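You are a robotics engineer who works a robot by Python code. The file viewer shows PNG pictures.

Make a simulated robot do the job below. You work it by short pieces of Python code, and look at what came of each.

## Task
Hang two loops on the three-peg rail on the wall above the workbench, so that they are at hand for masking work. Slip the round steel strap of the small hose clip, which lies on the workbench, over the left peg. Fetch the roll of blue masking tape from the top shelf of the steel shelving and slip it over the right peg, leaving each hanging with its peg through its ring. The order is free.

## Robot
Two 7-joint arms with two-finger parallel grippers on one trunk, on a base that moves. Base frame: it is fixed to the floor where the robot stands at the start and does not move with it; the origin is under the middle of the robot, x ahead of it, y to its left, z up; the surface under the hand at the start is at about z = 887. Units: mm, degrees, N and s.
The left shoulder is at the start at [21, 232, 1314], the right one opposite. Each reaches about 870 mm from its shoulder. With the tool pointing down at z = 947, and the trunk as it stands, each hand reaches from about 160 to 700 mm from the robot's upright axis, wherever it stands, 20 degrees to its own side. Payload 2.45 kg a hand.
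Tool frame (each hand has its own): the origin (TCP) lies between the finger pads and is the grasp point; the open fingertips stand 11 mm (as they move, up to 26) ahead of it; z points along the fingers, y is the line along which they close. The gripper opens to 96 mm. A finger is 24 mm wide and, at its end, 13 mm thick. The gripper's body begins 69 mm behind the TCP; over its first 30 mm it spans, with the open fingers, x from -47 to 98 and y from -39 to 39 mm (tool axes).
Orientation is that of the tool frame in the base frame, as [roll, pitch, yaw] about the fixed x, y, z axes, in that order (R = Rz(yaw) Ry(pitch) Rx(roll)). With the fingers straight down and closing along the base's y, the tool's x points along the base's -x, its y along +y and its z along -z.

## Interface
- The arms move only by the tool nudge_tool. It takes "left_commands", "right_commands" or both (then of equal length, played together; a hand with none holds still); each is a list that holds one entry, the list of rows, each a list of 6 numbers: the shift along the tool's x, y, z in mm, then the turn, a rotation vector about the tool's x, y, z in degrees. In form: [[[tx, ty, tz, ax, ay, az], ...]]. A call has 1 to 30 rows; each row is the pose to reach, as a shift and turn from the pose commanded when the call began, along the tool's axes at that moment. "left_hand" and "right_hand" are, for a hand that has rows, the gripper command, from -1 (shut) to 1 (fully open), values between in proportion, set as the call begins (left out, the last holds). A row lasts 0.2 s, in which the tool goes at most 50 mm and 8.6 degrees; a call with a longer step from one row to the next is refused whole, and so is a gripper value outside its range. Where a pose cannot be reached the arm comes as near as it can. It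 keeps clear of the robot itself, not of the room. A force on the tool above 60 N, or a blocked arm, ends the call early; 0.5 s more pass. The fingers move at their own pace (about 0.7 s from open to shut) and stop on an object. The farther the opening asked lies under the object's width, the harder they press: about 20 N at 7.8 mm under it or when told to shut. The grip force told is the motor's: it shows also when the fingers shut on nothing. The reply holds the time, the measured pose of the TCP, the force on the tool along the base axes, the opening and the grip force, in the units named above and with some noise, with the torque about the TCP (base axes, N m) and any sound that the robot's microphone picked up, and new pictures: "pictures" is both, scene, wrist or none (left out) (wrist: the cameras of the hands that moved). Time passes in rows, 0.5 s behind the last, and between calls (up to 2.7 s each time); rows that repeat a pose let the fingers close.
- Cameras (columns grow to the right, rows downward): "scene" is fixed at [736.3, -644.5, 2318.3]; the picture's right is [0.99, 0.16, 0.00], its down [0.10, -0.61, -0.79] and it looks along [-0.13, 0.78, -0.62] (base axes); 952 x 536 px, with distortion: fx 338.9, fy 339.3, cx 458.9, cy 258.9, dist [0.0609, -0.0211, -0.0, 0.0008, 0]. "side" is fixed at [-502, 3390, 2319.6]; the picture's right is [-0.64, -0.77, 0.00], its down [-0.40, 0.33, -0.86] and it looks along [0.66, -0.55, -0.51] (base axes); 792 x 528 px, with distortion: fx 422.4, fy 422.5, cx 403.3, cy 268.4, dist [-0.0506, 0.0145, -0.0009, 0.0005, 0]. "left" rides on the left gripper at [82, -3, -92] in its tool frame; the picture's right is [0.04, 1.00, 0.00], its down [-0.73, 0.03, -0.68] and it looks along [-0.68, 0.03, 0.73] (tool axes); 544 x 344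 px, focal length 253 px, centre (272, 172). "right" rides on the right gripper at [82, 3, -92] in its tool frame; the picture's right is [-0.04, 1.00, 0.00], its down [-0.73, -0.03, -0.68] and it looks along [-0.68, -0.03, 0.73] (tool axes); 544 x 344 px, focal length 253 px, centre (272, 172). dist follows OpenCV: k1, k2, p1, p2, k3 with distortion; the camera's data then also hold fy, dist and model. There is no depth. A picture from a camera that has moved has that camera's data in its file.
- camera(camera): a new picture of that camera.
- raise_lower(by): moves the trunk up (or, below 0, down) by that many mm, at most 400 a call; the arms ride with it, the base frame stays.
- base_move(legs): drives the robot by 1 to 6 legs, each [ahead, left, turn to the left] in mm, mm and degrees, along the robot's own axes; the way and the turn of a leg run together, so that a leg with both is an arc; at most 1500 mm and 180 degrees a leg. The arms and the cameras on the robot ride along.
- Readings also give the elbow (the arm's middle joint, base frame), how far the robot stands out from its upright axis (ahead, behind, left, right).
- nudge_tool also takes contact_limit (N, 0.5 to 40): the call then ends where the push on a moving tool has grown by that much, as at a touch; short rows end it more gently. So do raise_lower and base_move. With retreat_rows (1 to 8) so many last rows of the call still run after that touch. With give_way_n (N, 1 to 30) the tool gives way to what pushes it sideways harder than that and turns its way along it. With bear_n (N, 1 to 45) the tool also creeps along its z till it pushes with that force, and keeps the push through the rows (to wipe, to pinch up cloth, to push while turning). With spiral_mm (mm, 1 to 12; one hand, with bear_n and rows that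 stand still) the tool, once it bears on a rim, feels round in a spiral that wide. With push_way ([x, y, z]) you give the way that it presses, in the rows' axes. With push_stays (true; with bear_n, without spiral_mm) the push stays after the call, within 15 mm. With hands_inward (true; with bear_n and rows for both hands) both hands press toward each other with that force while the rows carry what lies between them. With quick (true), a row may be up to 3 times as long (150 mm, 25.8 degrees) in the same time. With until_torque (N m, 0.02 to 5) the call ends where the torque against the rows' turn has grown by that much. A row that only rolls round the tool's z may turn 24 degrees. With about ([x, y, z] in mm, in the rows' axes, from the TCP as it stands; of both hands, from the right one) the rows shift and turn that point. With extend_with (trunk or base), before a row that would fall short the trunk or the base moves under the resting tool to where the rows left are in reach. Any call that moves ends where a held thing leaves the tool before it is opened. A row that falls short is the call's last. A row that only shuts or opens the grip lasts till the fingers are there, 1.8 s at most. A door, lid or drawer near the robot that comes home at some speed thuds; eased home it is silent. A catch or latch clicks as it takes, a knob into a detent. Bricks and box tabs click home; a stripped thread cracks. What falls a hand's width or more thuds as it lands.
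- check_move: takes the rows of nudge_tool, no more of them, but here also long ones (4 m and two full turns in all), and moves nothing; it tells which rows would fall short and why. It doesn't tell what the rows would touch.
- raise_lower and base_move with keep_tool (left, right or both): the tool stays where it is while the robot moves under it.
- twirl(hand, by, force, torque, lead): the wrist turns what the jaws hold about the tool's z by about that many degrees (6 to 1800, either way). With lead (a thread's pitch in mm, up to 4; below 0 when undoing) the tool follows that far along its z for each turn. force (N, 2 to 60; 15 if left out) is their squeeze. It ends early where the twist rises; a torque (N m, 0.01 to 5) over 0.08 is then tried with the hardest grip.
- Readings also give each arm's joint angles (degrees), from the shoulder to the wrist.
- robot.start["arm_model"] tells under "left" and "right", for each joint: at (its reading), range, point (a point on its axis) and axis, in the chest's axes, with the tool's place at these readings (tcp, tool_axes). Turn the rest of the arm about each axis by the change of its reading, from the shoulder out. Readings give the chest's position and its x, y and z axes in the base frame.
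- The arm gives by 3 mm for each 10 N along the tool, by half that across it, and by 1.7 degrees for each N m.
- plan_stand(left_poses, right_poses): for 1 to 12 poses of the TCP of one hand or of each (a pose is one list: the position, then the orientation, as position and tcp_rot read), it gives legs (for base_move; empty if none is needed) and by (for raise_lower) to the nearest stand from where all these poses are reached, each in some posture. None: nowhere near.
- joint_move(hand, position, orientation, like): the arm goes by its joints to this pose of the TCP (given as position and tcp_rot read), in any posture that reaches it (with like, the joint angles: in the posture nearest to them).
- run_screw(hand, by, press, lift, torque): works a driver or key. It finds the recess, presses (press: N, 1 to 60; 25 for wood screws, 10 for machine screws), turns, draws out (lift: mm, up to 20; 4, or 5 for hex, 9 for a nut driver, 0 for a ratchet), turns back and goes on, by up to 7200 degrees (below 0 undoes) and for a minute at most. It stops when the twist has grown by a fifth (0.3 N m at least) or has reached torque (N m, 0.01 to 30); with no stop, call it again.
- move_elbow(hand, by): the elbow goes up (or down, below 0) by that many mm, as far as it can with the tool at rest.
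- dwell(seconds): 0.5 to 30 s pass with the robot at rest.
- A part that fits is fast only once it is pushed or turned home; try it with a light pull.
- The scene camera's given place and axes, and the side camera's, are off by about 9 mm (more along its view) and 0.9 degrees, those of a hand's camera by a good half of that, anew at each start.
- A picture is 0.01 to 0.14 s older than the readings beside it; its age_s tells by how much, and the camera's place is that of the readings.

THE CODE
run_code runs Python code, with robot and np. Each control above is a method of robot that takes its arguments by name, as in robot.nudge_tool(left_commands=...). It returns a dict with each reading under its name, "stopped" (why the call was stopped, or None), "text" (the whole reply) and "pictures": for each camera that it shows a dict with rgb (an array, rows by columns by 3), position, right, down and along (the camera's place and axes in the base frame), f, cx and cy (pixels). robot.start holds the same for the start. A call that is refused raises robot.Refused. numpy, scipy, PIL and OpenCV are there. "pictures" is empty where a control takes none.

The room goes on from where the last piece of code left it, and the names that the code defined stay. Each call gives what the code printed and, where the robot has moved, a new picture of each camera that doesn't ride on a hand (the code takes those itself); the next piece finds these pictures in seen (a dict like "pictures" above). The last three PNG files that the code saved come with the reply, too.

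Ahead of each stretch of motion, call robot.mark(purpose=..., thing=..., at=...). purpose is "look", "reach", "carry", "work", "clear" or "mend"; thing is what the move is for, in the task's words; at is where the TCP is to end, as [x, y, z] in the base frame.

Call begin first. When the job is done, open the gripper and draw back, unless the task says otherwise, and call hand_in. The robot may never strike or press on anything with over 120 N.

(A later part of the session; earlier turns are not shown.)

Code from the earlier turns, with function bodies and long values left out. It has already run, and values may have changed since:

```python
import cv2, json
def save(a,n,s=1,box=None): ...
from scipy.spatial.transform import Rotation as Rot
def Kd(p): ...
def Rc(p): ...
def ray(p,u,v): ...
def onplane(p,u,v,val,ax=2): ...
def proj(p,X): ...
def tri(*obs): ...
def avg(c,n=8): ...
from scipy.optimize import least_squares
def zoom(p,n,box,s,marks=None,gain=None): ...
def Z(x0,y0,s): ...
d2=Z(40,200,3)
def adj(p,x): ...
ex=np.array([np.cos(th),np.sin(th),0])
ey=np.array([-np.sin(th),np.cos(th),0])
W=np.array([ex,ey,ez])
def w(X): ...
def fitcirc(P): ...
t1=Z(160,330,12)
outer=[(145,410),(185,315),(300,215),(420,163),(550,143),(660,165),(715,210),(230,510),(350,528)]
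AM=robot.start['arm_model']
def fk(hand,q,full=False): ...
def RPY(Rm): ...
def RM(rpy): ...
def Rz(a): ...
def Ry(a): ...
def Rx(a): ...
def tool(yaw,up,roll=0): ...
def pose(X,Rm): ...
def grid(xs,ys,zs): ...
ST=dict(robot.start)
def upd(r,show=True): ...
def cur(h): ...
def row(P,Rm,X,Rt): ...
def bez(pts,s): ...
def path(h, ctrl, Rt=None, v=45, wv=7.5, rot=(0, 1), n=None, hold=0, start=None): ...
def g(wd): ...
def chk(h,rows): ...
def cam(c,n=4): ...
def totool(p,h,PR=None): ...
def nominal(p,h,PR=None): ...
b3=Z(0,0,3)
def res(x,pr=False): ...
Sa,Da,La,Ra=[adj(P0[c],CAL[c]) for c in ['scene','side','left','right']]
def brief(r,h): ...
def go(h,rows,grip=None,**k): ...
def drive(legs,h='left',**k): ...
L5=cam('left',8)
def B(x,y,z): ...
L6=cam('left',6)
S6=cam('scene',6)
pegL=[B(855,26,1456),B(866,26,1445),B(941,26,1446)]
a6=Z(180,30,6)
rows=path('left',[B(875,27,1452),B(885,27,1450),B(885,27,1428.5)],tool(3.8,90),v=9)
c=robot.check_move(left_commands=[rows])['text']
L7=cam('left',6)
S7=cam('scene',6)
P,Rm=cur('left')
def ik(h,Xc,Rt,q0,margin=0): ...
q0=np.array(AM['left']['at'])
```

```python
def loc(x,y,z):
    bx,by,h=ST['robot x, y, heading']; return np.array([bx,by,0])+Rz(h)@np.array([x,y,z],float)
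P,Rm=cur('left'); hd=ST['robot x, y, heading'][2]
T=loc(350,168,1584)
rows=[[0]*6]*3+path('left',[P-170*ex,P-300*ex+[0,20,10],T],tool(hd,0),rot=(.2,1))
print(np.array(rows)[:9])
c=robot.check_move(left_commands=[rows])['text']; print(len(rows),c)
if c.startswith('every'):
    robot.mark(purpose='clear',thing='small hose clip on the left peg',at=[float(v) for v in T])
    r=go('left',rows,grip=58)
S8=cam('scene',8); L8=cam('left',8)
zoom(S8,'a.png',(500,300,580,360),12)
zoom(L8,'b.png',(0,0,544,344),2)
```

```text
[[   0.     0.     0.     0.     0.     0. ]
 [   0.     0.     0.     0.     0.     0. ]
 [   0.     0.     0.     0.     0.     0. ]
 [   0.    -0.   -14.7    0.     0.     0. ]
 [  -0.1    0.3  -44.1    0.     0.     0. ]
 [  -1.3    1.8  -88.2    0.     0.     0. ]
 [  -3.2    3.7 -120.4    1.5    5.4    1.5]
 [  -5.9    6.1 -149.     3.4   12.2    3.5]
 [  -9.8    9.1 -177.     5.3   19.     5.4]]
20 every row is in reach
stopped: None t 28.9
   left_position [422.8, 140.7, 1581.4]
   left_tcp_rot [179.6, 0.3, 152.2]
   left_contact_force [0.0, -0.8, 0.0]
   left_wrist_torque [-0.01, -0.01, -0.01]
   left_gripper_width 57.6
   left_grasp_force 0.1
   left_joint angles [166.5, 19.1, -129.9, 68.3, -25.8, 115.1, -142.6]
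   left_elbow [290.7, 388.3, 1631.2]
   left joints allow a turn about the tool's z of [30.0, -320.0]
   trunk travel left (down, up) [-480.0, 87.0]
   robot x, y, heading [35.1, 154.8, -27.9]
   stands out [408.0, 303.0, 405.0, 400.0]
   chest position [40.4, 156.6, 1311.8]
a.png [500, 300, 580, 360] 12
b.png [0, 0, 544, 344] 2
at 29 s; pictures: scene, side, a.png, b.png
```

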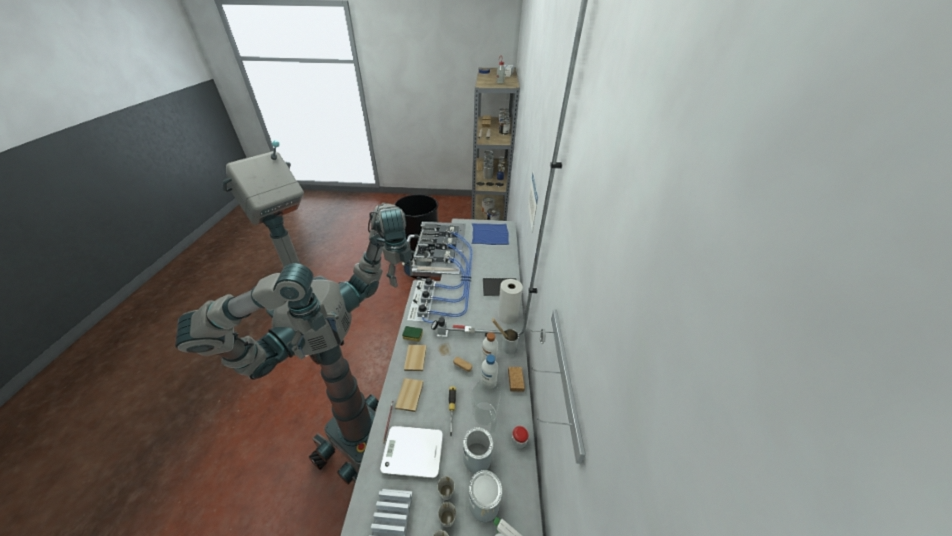

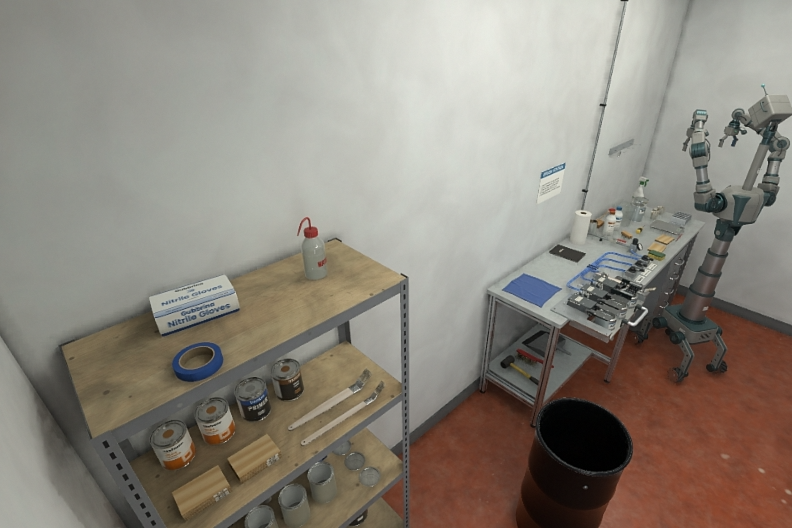

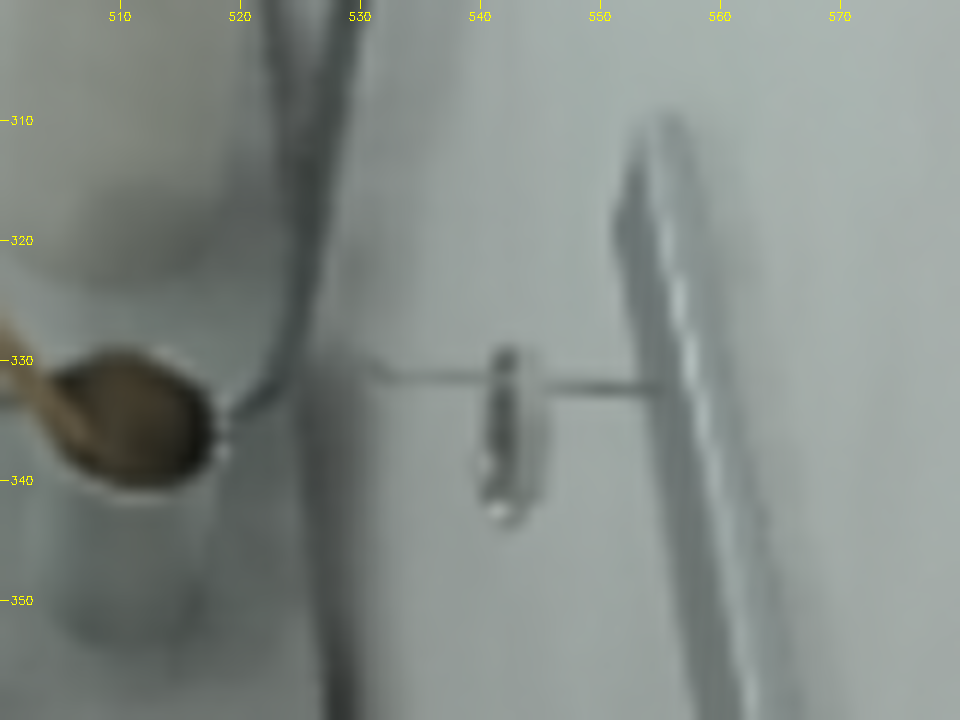

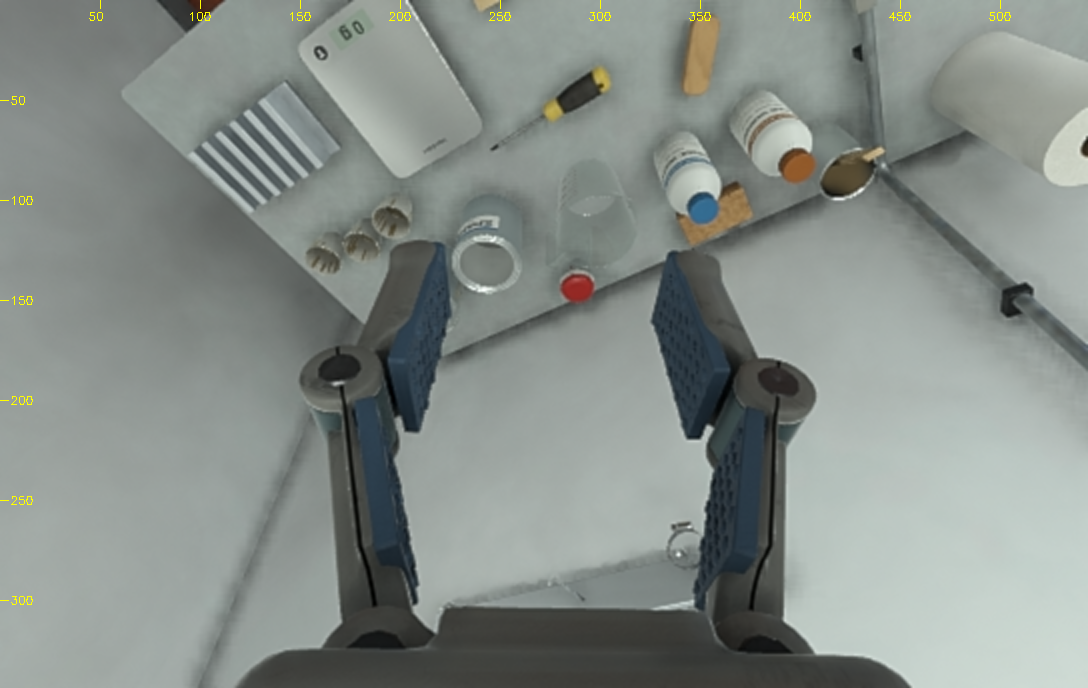

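```python
def R2(a): return Rz(a)[:2,:2]
def wpose():
    bx,by,h=ST['robot x, y, heading']; return np.r_[w([bx,by,0])[:2],h-3.8]
def arcM(t): return R2(t/2)*np.sinc(np.radians(t)/2/np.pi)
def legs_to(wps,p=None):
    p=wpose() if p is None else np.array(p,float); out=[]
    for q in wps:
        q=np.array(q,float); t=q[2]-p[2]
        out.append(list(np.linalg.solve(R2(p[2])@arcM(t),q[:2]-p[:2]))+[t]); p=q
    return out
def rectpts(x0,x1,y0,y1): return [(x,y) for x in np.linspace(x0,x1,9) for y in (y0,y1)]+[(x,y) for y in np.linspace(y0,y1,9) for x in (x0,x1)]
FOOT=np.array(rectpts(-290,290,160,235)+rectpts(-290,290,-235,-160)+rectpts(-200,200,-160,160))
def drect(Pp,r): return np.hypot(np.maximum(0,np.maximum(r[0]-Pp[:,0],Pp[:,0]-r[1])),np.maximum(0,np.maximum(r[2]-Pp[:,1],Pp[:,1]-r[3]))).min()
OB=dict(cab=(300,950,-490,70),handles=(268,300,-300,-20),leg=(285,950,785,835),leg2=(460,950,835,1570),shelf=(553,950,2610,3515),far=(-3000,950,3590,3700),right=(-3000,950,-950,-820))
def sweep(legs,p=None):
    p=wpose() if p is None else np.array(p,float)
    for l in legs:
        m={}
        for f in np.linspace(0,1,50):
            q=np.r_[p[:2]+R2(p[2])@arcM(l[2]*f)@np.array(l[:2])*f,p[2]+l[2]*f]
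            Pp=FOOT@R2(q[2]).T+q[:2]
            d={k:drect(Pp,r) for k,r in OB.items()}; d['bin']=np.linalg.norm(Pp-[54,2020],axis=1).min()-205
            d['fixture']=drect(q[None,:2],(150,950,900,1560))-160
            for k in d: m[k]=min(m.get(k,1e9),d[k])
        p=q; print(np.array(l),'->',p,{k:int(v) for k,v in m.items() if v<300})
print(wpose())
legs=legs_to([(-270,560,0),(-570,1830,0),(-570,2450,0),(130,3020,0)]); sweep(legs)
```

```text
[ 45.3 152.1 -31.7]
[-420.   310.2   31.7] -> [-270.  560.    0.] {'cab': 61, 'handles': 60, 'leg': 179}
[-300. 1270.    0.] -> [-570. 1830.    0.] {'leg': 265, 'bin': 109}
[  0. 620.   0.] -> [-570. 2450.    0.] {'bin': 129}
[700. 570.   0.] -> [ 130. 3020.    0.] {'shelf': 133, 'bin': 157}
at 29 s; pictures: none, as the robot has not moved
```

```python
robot.mark(purpose='reach',thing='roll of blue masking tape',at=[411,3249,1622])
r=upd(robot.raise_lower(by=85),False); brief(r,'left')
legs=legs_to([(-290,560,0),(-590,1830,0),(-580,2450,0),(130,3020,0)])
r=drive(legs); print(wpose(), ST['right_position'])
L9=cam('left',8); D9=cam('side',8); S9=cam('scene',8); R9=cam('right',8)
cT=fitcirc([onplane(Da,*t1(*q),1619) for q in outer])[0]; print(cT)
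def circ(c,r,z,n=24): return [[c[0]+r*np.cos(a),c[1]+r*np.sin(a),z] for a in np.linspace(0,2*np.pi,n,endpoint=False)]
zoom(L9,'a.png',(0,0,544,344),3,marks=proj(L9,circ(cT,56,1619)))
zoom(R9,'b.png',(0,0,544,344),3,marks=proj(R9,circ(cT,56,1619)))
```

```text
stopped: None t 30.5
   left_position [422.4, 142.4, 1668.0]
   left_tcp_rot [179.6, 0.3, 152.2]
   left_contact_force [0.3, 0.0, 0.2]
   left_wrist_torque [0.02, -0.01, -0.01]
   left_gripper_width 57.6
   left_grasp_force 0.1
   left_joint angles [166.4, 19.0, -130.3, 68.2, -25.7, 115.0, -142.9]
   left_elbow [292.7, 388.2, 1714.8]
   trunk travel left (down, up) [-565.0, 2.0]
   robot x, y, heading [35.1, 154.8, -27.9]
   stands out [408.0, 303.0, 405.0, 399.0]
   chest position [38.9, 155.2, 1396.0]
stopped: None t 47.8
   left_position [317.8, 3187.0, 1665.3]
   left_tcp_rot [179.7, 0.1, -178.3]
   left_contact_force [0.2, 0.3, 0.7]
   left_wrist_torque [-0.04, 0.0, 0.02]
   left_gripper_width 57.6
   left_grasp_force 0.1
   left_joint angles [166.3, 19.1, -130.2, 68.1, -25.6, 115.2, -142.8]
   left_elbow [79.1, 3332.9, 1713.9]
   trunk travel left (down, up) [-565.0, 2.0]
   robot x, y, heading [-24.0, 3010.8, 1.7]
   stands out [408.0, 297.0, 405.0, 399.0]
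   chest position [-23.2, 3008.0, 1397.1]
[ 175.6 3005.8   -2.1] [330.0, 2869.5, 1665.7]
[ 408.4 3295.2]
a.png [0, 0, 544, 344] 3
b.png [0, 0, 544, 344] 3
at 48 s; pictures: scene, side, a.png, b.png
```

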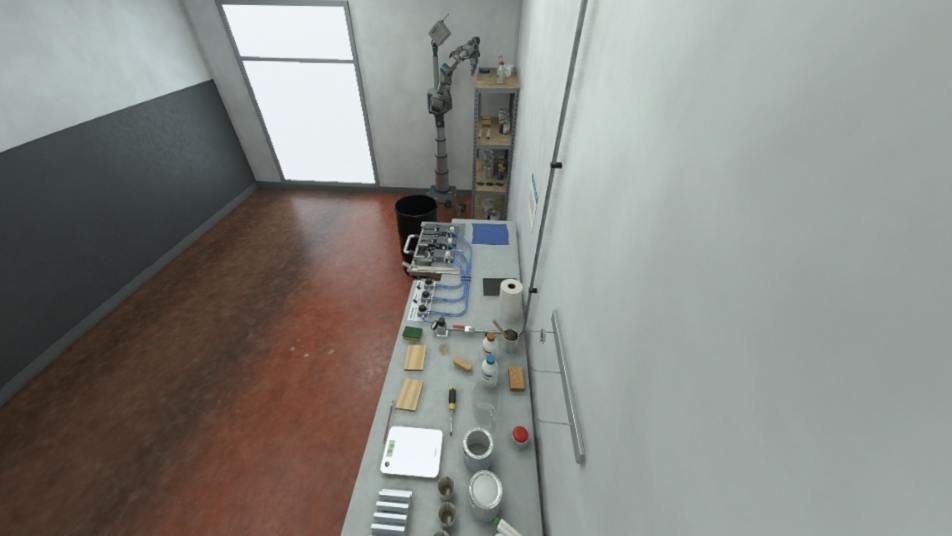

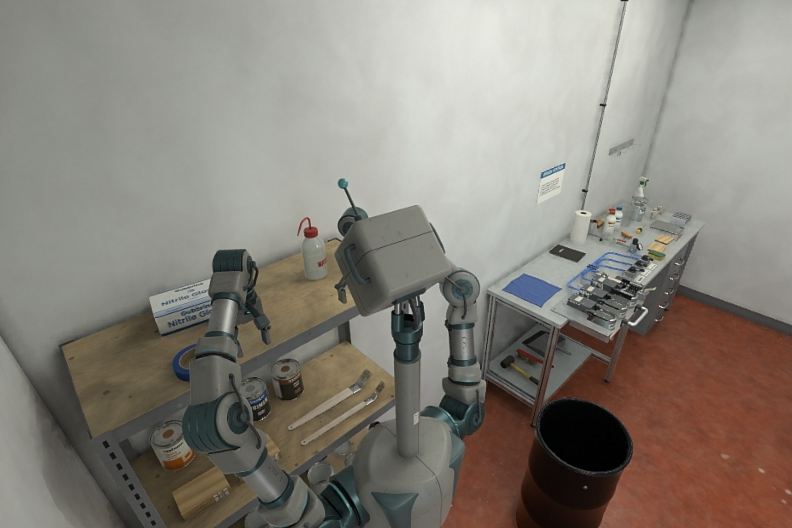

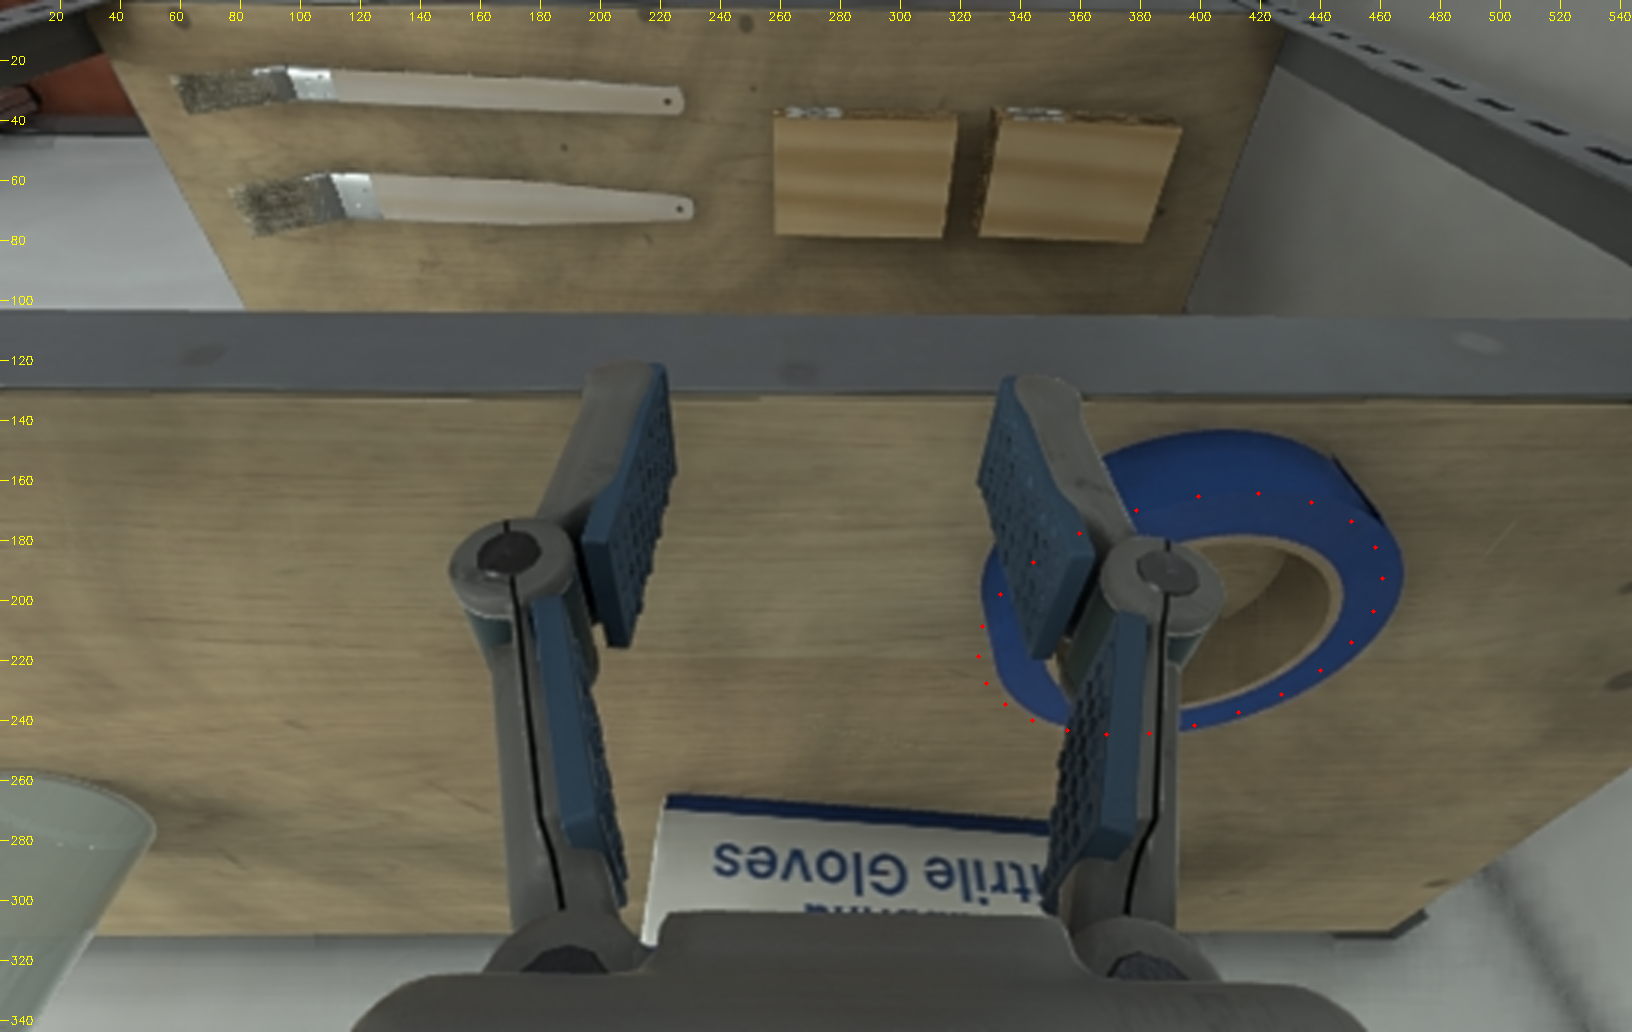

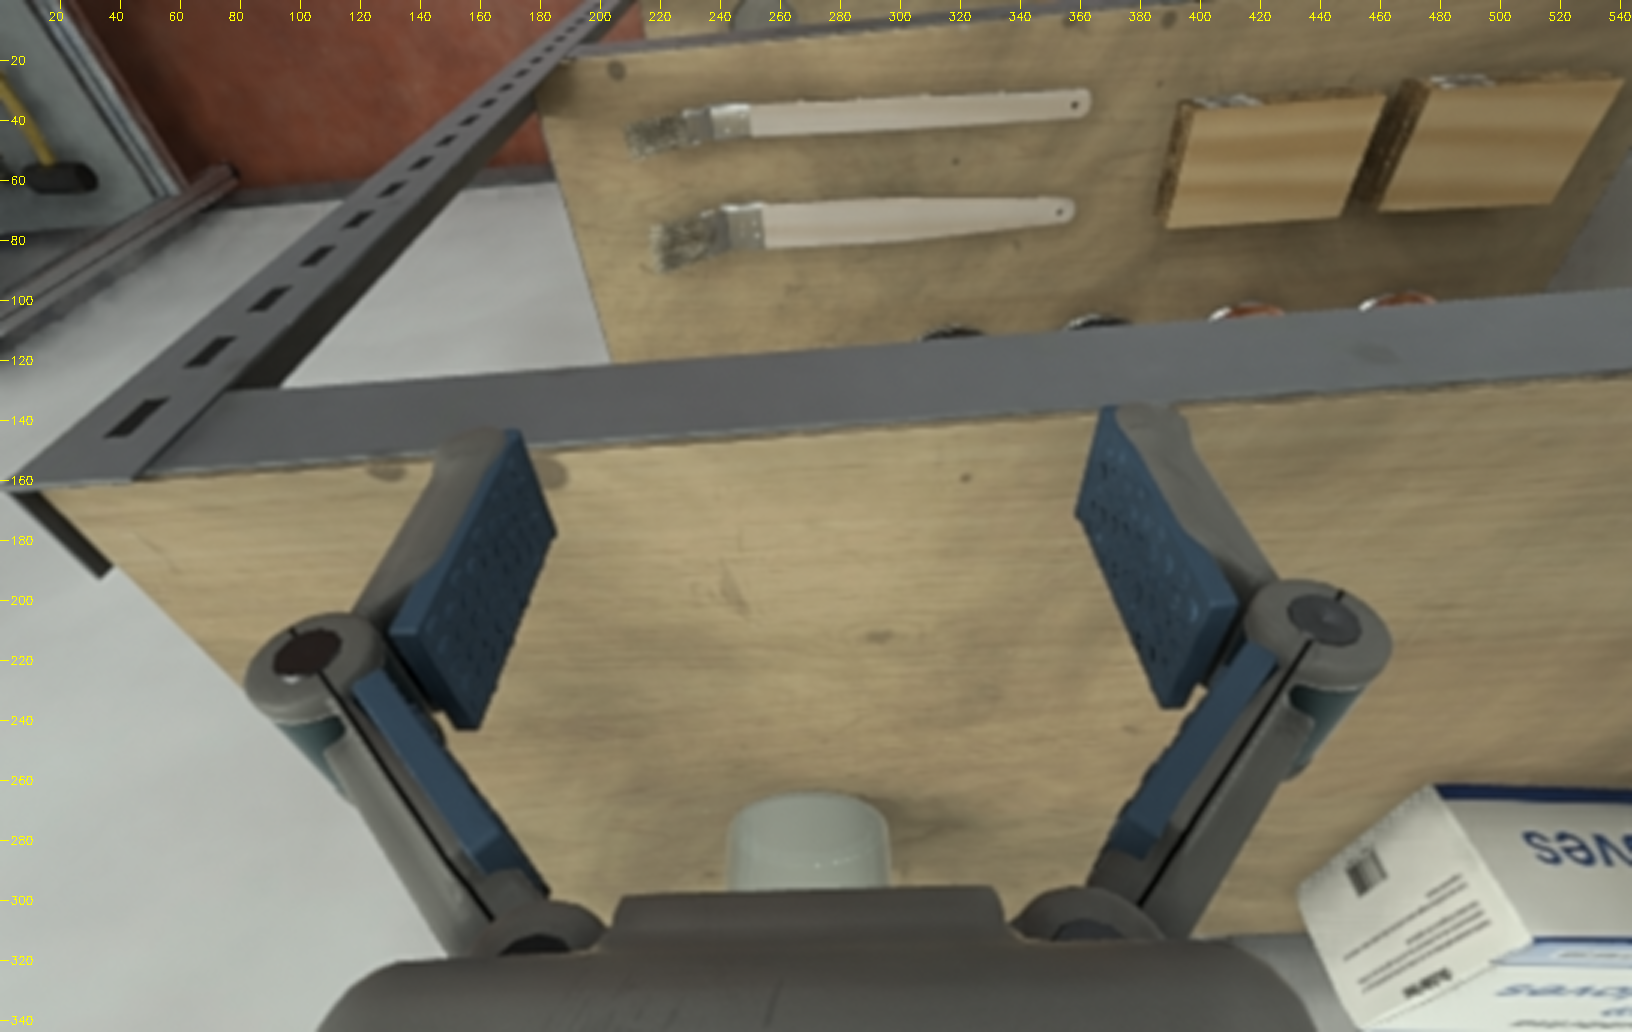

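```python
o9=[b3(*q) for q in [(1403,575),(1385,620),(1330,672),(1260,708),(1185,731),(1060,725),(1015,703),(992,660),(1200,494),(1280,493),(1350,510)]]
for z in [1612,1619,1626]: print(z,fitcirc([onplane(L9,*q,z) for q in o9])[:2],fitcirc([onplane(Da,*t1(*q),z) for q in outer])[:2])
print('edge',[w(onplane(L9,*b3(*q),1594)) for q in [(100,391),(1500,399)]])
print('box',tri((L9,*b3(667,794)),(R9,*b3(1433,784)),(Da,*d2(599,330))))
legs=legs_to([(222,3050,0)]); sweep(legs)
r=drive(legs); print(wpose())
L10=cam('left',8)
zoom(L10,'a.png',(130,40,544,260),4,marks=proj(L10,circ(cT,56,1619)))
```

```text
1612 (array([ 416.6, 3305.6]), np.float64(59.251437033252735)) (array([ 417.6, 3294.3]), np.float64(56.73813764606496))
1619 (array([ 407.9, 3299.5]), np.float64(56.39576054418187)) (array([ 408.4, 3295.2]), np.float64(56.17281545112404))
1626 (array([ 399.3, 3293.3]), np.float64(53.54008405520892)) (array([ 399.3, 3296.2]), np.float64(55.60749325624243))
edge [array([ 557.8, 2973.7, 1594. ]), array([ 559.6, 3334.1, 1594. ])]
box (array([ 558.3, 3134.5, 1599.3]), array([1.4, 0.7, 1.6]))
[45.6 45.1  2.1] -> [ 222. 3050.    0.] {'shelf': 41}
stopped: None t 49.4
   left_position [358.5, 3238.9, 1665.8]
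   left_tcp_rot [179.4, -0.2, -176.2]
   left_contact_force [0.1, -0.1, -0.8]
   left_wrist_torque [0.01, 0.04, 0.01]
   left_gripper_width 57.6
   left_grasp_force 0.0
   left_joint angles [166.2, 19.1, -130.3, 68.1, -25.7, 115.2, -142.9]
   left_elbow [112.2, 3385.9, 1714.7]
   trunk travel left (down, up) [-565.0, 2.0]
   robot x, y, heading [12.3, 3056.3, 3.8]
   stands out [413.0, 302.0, 398.0, 406.0]
   chest position [22.8, 3048.8, 1396.3]
[ 214.8 3048.8    0. ]
a.png [130, 40, 544, 260] 4
at 49 s; pictures: scene, side, a.png
```

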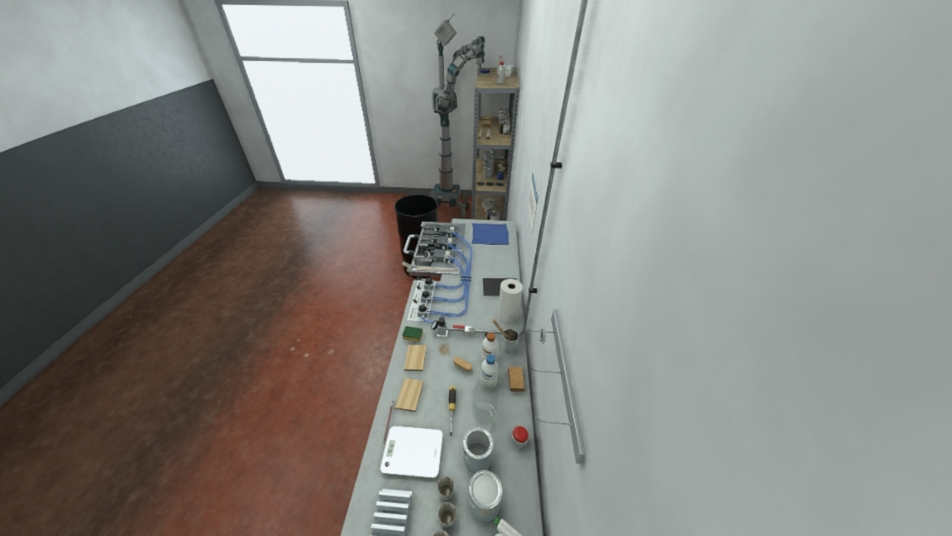

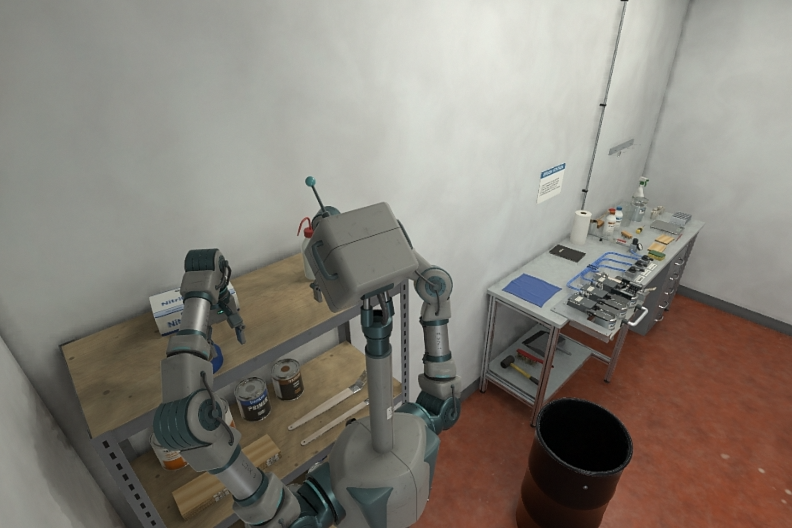

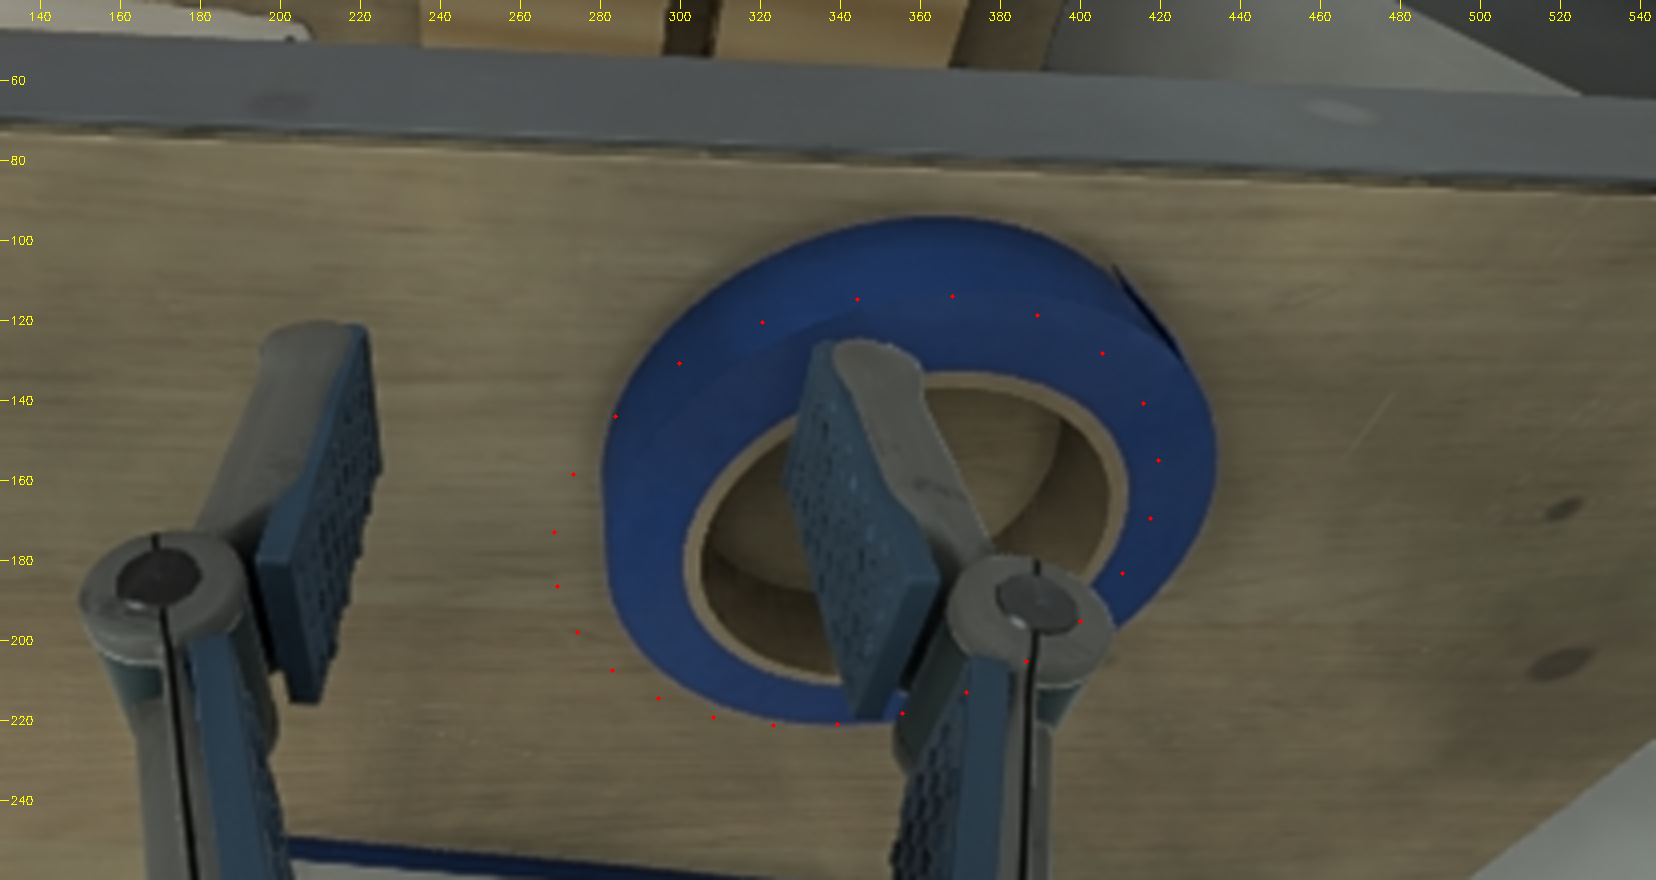

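```python
print(L10['position'])
L10=cam('left',8); print(L10['position'])
def core_edge(p,c,z,r0=34,r1=47,n=72):
    # outer edge of the cardboard core: last change from brown to blue along each radius
    a=p['rgb'].astype(np.float32); f=(a[...,2]-a[...,0]); bl=(a[...,2]-a[...,1])/(a[...,2]+1); out=[]
    for t in np.linspace(0,2*np.pi,n,endpoint=False):
        rs=np.linspace(r0,r1,53); uv=proj(p,[[c[0]+r*np.cos(t),c[1]+r*np.sin(t),z] for r in rs])
        m=lambda im: cv2.remap(im,(uv[:,0]-.5).astype(np.float32)[None],(uv[:,1]-.5).astype(np.float32)[None],cv2.INTER_LINEAR)[0]
        s=m(f)
        if s[:8].max()>-5 or m(bl)[-6:].min()<.33: continue
        thr=(s.min()+s[-6:].mean())/2; i=np.where(s<thr)[0][-1]; out.append(uv[i]+(uv[min(i+1,52)]-uv[i])*.5)
    return np.array(out)
e10=core_edge(L10,[408,3302],1619); e9=core_edge(L9,[408,3300],1619)
for z in [1615,1619,1623]:
    f=fitcirc([onplane(L10,*q,z) for q in e10]); print(z,f[:2],f[2].std(),fitcirc([onplane(L9,*q,z) for q in e9])[:2])
zoom(L10,'a.png',(130,40,544,260),4,marks=e10)
```

```text
[ 278.4 3226.5 1756.3]
[ 278.4 3226.5 1756.3]
1615 (array([ 411. , 3307.8]), np.float64(42.65778465556092)) 0.17084381913332392 (array([ 413.5, 3304.3]), np.float64(43.05321436223648))
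1619 (array([ 407.2, 3305.5]), np.float64(41.450440522236015)) 0.16600842309984482 (array([ 408.5, 3300.7]), np.float64(41.84249883515286))
1623 (array([ 403.4, 3303.2]), np.float64(40.24309638910358)) 0.16117302706638775 (array([ 403.6, 3297.2]), np.float64(40.63178330808453))
a.png [130, 40, 544, 260] 4
at 49 s; pictures: a.png
```

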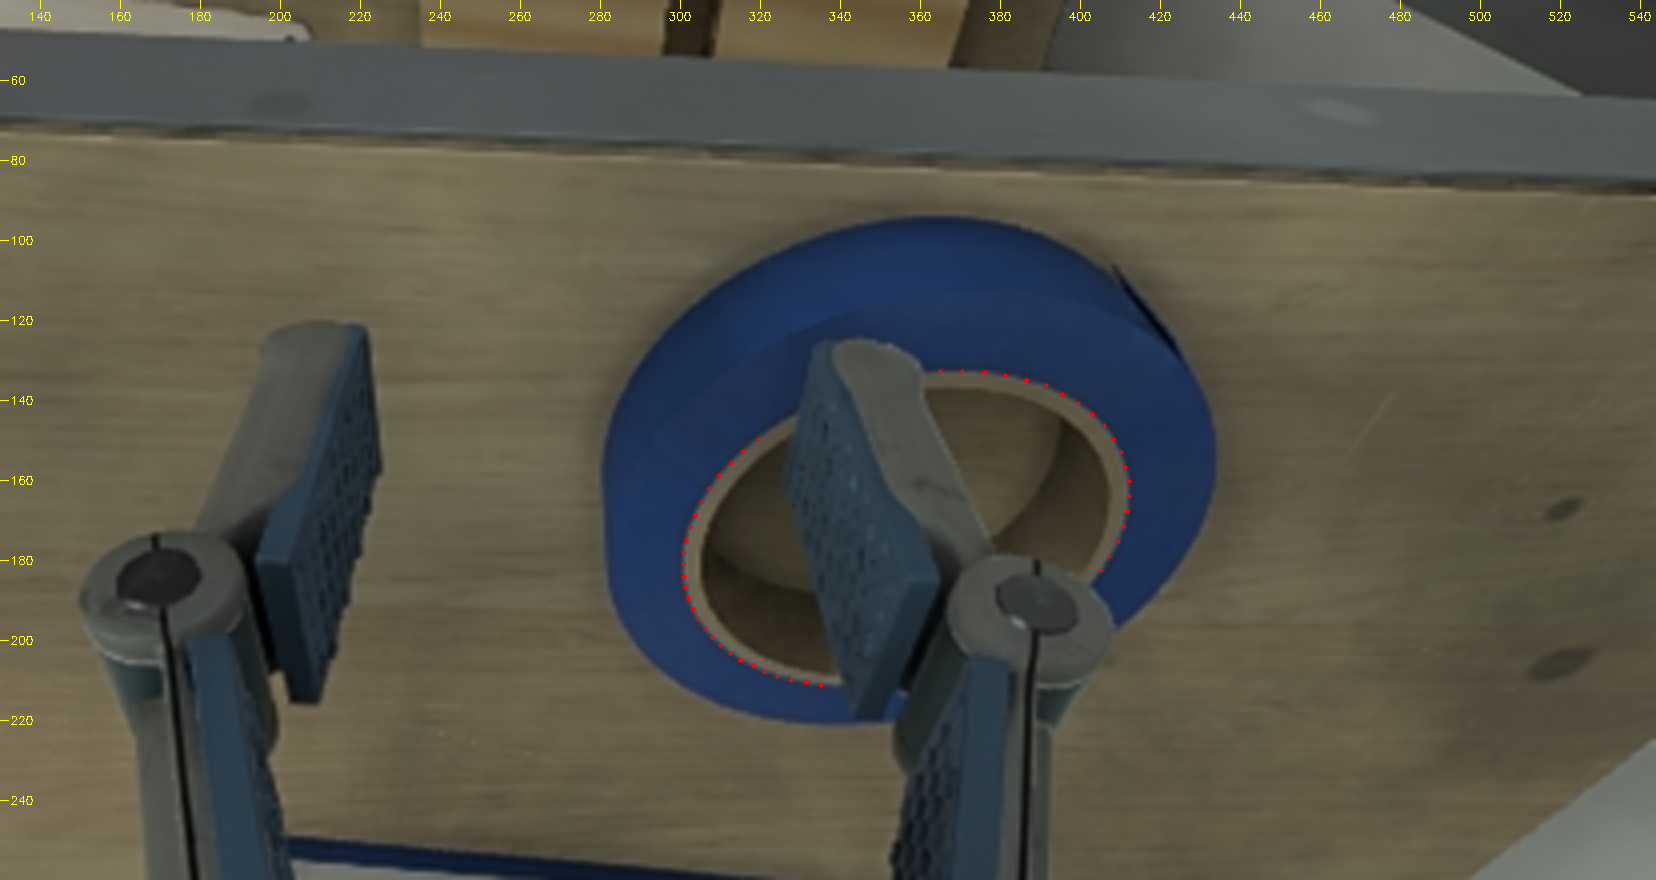

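```python
G=np.array([406,3301,0.])-47*ey
P,Rm=cur('left')
rows=path('left',[G+[-8,0,1664],G+[0,0,1653]],tool(3.8,0),v=25)
c=robot.check_move(left_commands=[rows+[row(P,Rm,G+[0,0,1624],tool(3.8,0))]])['text']; print(len(rows),c)
if c.startswith('every'):
    r=go('left',rows,grip=50)
    L11=cam('left',8)
    e11=core_edge(L11,[406,3302],1620)
    for z in [1616,1620,1624]:
        f=fitcirc([onplane(L11,*q,z) for q in e11]); print(z,f[:2],f[2].std())
    zoom(L11,'a.png',(130,0,544,240),4,marks=e11)
```

```text
5 every row is in reach
stopped: None t 51.4
   left_position [404.2, 3260.0, 1653.2]
   left_tcp_rot [-179.8, 0.1, -176.3]
   left_contact_force [0.3, 0.8, -0.6]
   left_wrist_torque [-0.02, 0.0, 0.04]
   left_gripper_width 49.7
   left_grasp_force 0.1
   left_joint angles [159.0, 17.9, -129.3, 60.8, -30.6, 115.0, -146.8]
   left_elbow [149.8, 3382.5, 1702.5]
   left joints allow a turn about the tool's z of [20.0, -320.0]
   trunk travel left (down, up) [-565.0, 2.0]
   robot x, y, heading [15.2, 3052.9, 3.8]
   stands out [455.0, 301.0, 398.0, 399.0]
   chest position [19.9, 3056.7, 1398.2]
1616 (array([ 410.1, 3300.7]), np.float64(42.7177686759303)) 0.09335730263584788
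1620 (array([ 407.4, 3299.1]), np.float64(41.3792840661439)) 0.09043211911938835
1624 (array([ 404.8, 3297.4]), np.float64(40.040799456183535)) 0.0875069356029403
a.png [130, 0, 544, 240] 4
at 51 s; pictures: scene, side, a.png
```

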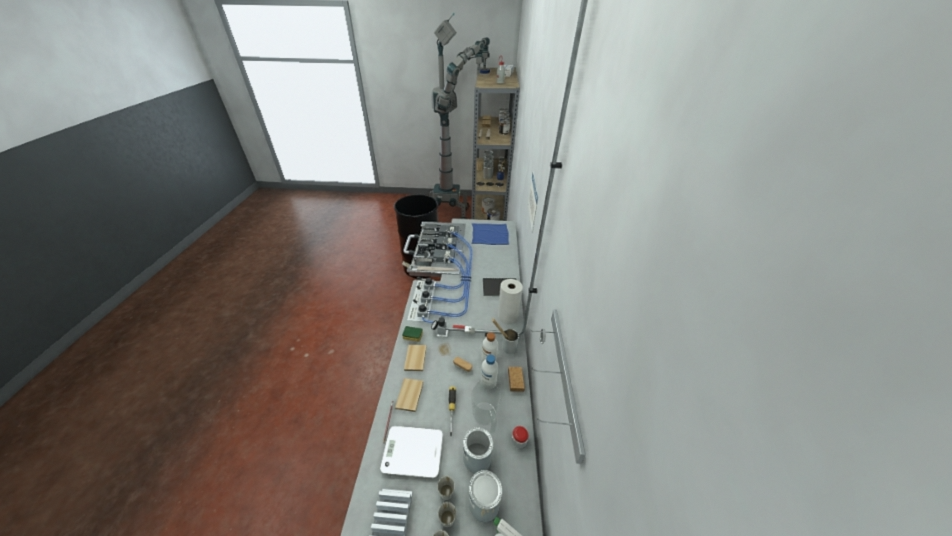

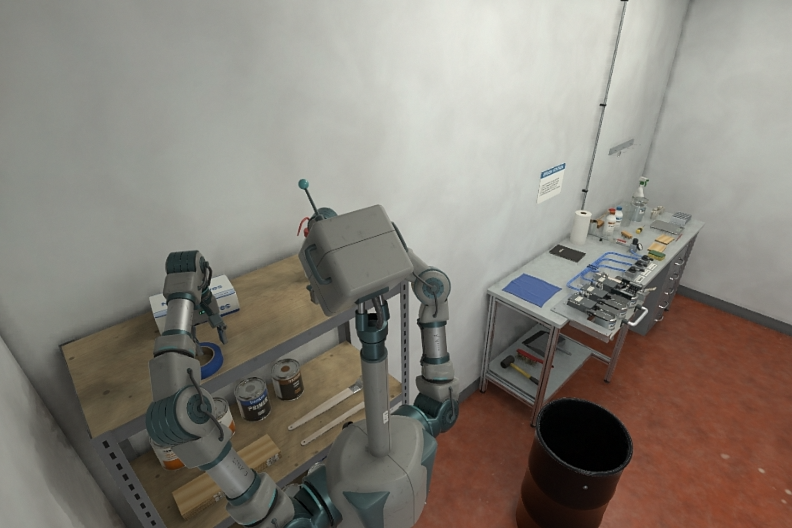

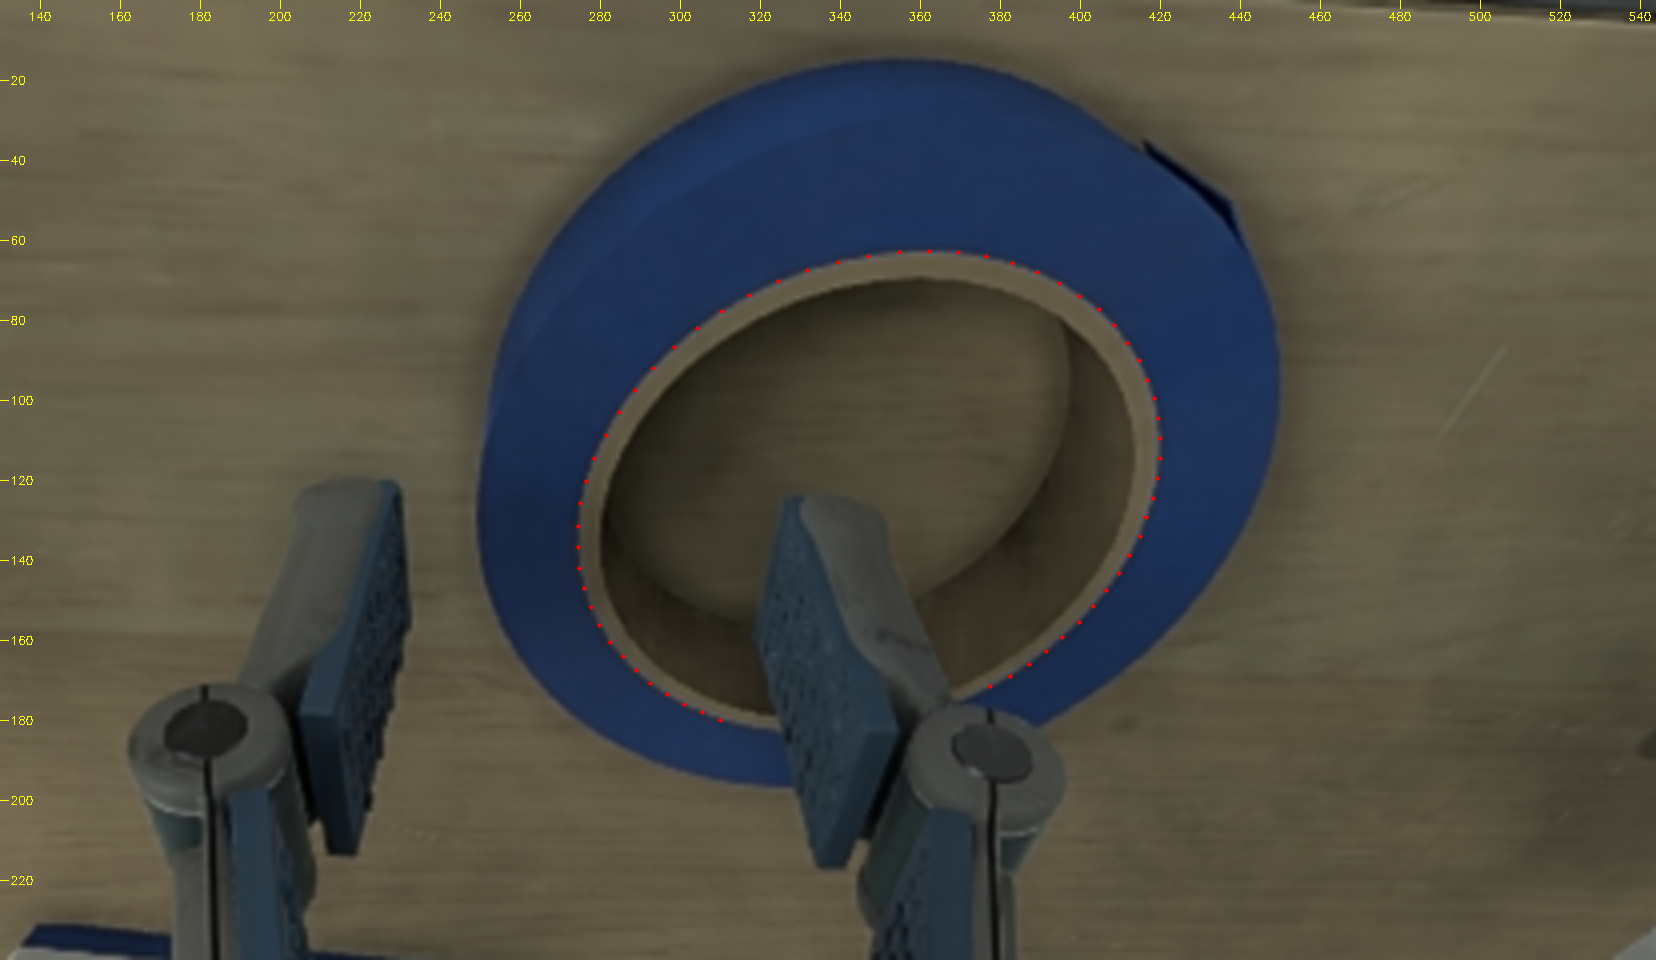

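```python
a11=Z(130,0,4)
inb=[a11(*q) for q in [(1062,325),(1070,380),(1055,460),(1010,540),(950,588),(740,620),(670,595),(625,555)]]
for z in [1594,1597,1600]: print(z,fitcirc([onplane(L11,*q,z) for q in inb])[:2])
G=np.array([407,3298.8,0.])-46.2*ey
r=go('left',path('left',[G+[0,0,1645],G+[0,0,1626]],tool(3.8,0),n=5),contact_limit=6)
if not r['stopped']:
    r=go('left',[[0]*6]*3,grip=0)
L12=cam('left',6); PR12=cur('left')
e12=core_edge(L12,[407,3299],1620.8); f=fitcirc([onplane(L12,*q,1620.8) for q in e12]); print(f[:2])
zoom(L12,'a.png',(130,0,544,260),3,marks=e12)
```

```text
1594 (array([ 409.1, 3300.2]), np.float64(38.4799546162978))
1597 (array([ 407.4, 3299.1]), np.float64(37.708607634667224))
1600 (array([ 405.8, 3298.1]), np.float64(36.9372606533192))
stopped: None t 53.1
   left_position [411.8, 3253.0, 1627.7]
   left_tcp_rot [-179.8, 0.1, -176.3]
   left_contact_force [0.2, 0.6, 0.9]
   left_wrist_torque [-0.01, 0.05, 0.01]
   left_gripper_width 49.7
   left_grasp_force 0.1
   left_joint angles [155.1, 21.9, -121.6, 66.9, -35.7, 112.7, -140.7]
   left_elbow [166.0, 3403.5, 1689.6]
   left joints allow a turn about the tool's z of [30.0, -320.0]
   trunk travel left (down, up) [-565.0, 2.0]
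   robot x, y, heading [15.2, 3052.8, 3.8]
   stands out [460.0, 301.0, 419.0, 399.0]
   chest position [19.9, 3056.7, 1397.8]
stopped: None t 54.2
   left_position [411.2, 3253.0, 1627.7]
   left_tcp_rot [-179.7, 0.0, -176.3]
   left_contact_force [0.7, 0.0, 0.3]
   left_mean force [-0.07, 0.11, 0.21]
   left_wrist_torque [-0.05, 0.0, -0.04]
   left_gripper_width 18.2
   left_grasp_force 20.0
   left_joint angles [155.0, 21.8, -121.5, 66.8, -35.6, 112.8, -140.6]
   left_elbow [166.0, 3403.5, 1689.6]
   left joints allow a turn about the tool's z of [30.0, -320.0]
   trunk travel left (down, up) [-565.0, 2.0]
   robot x, y, heading [15.2, 3052.8, 3.8]
   stands out [460.0, 301.0, 418.0, 399.0]
   chest position [19.9, 3056.6, 1397.9]
(array([ 412.5, 3299.2]), np.float64(41.62011318924614))
a.png [130, 0, 544, 260] 3
at 54 s; pictures: scene, side, a.png
```

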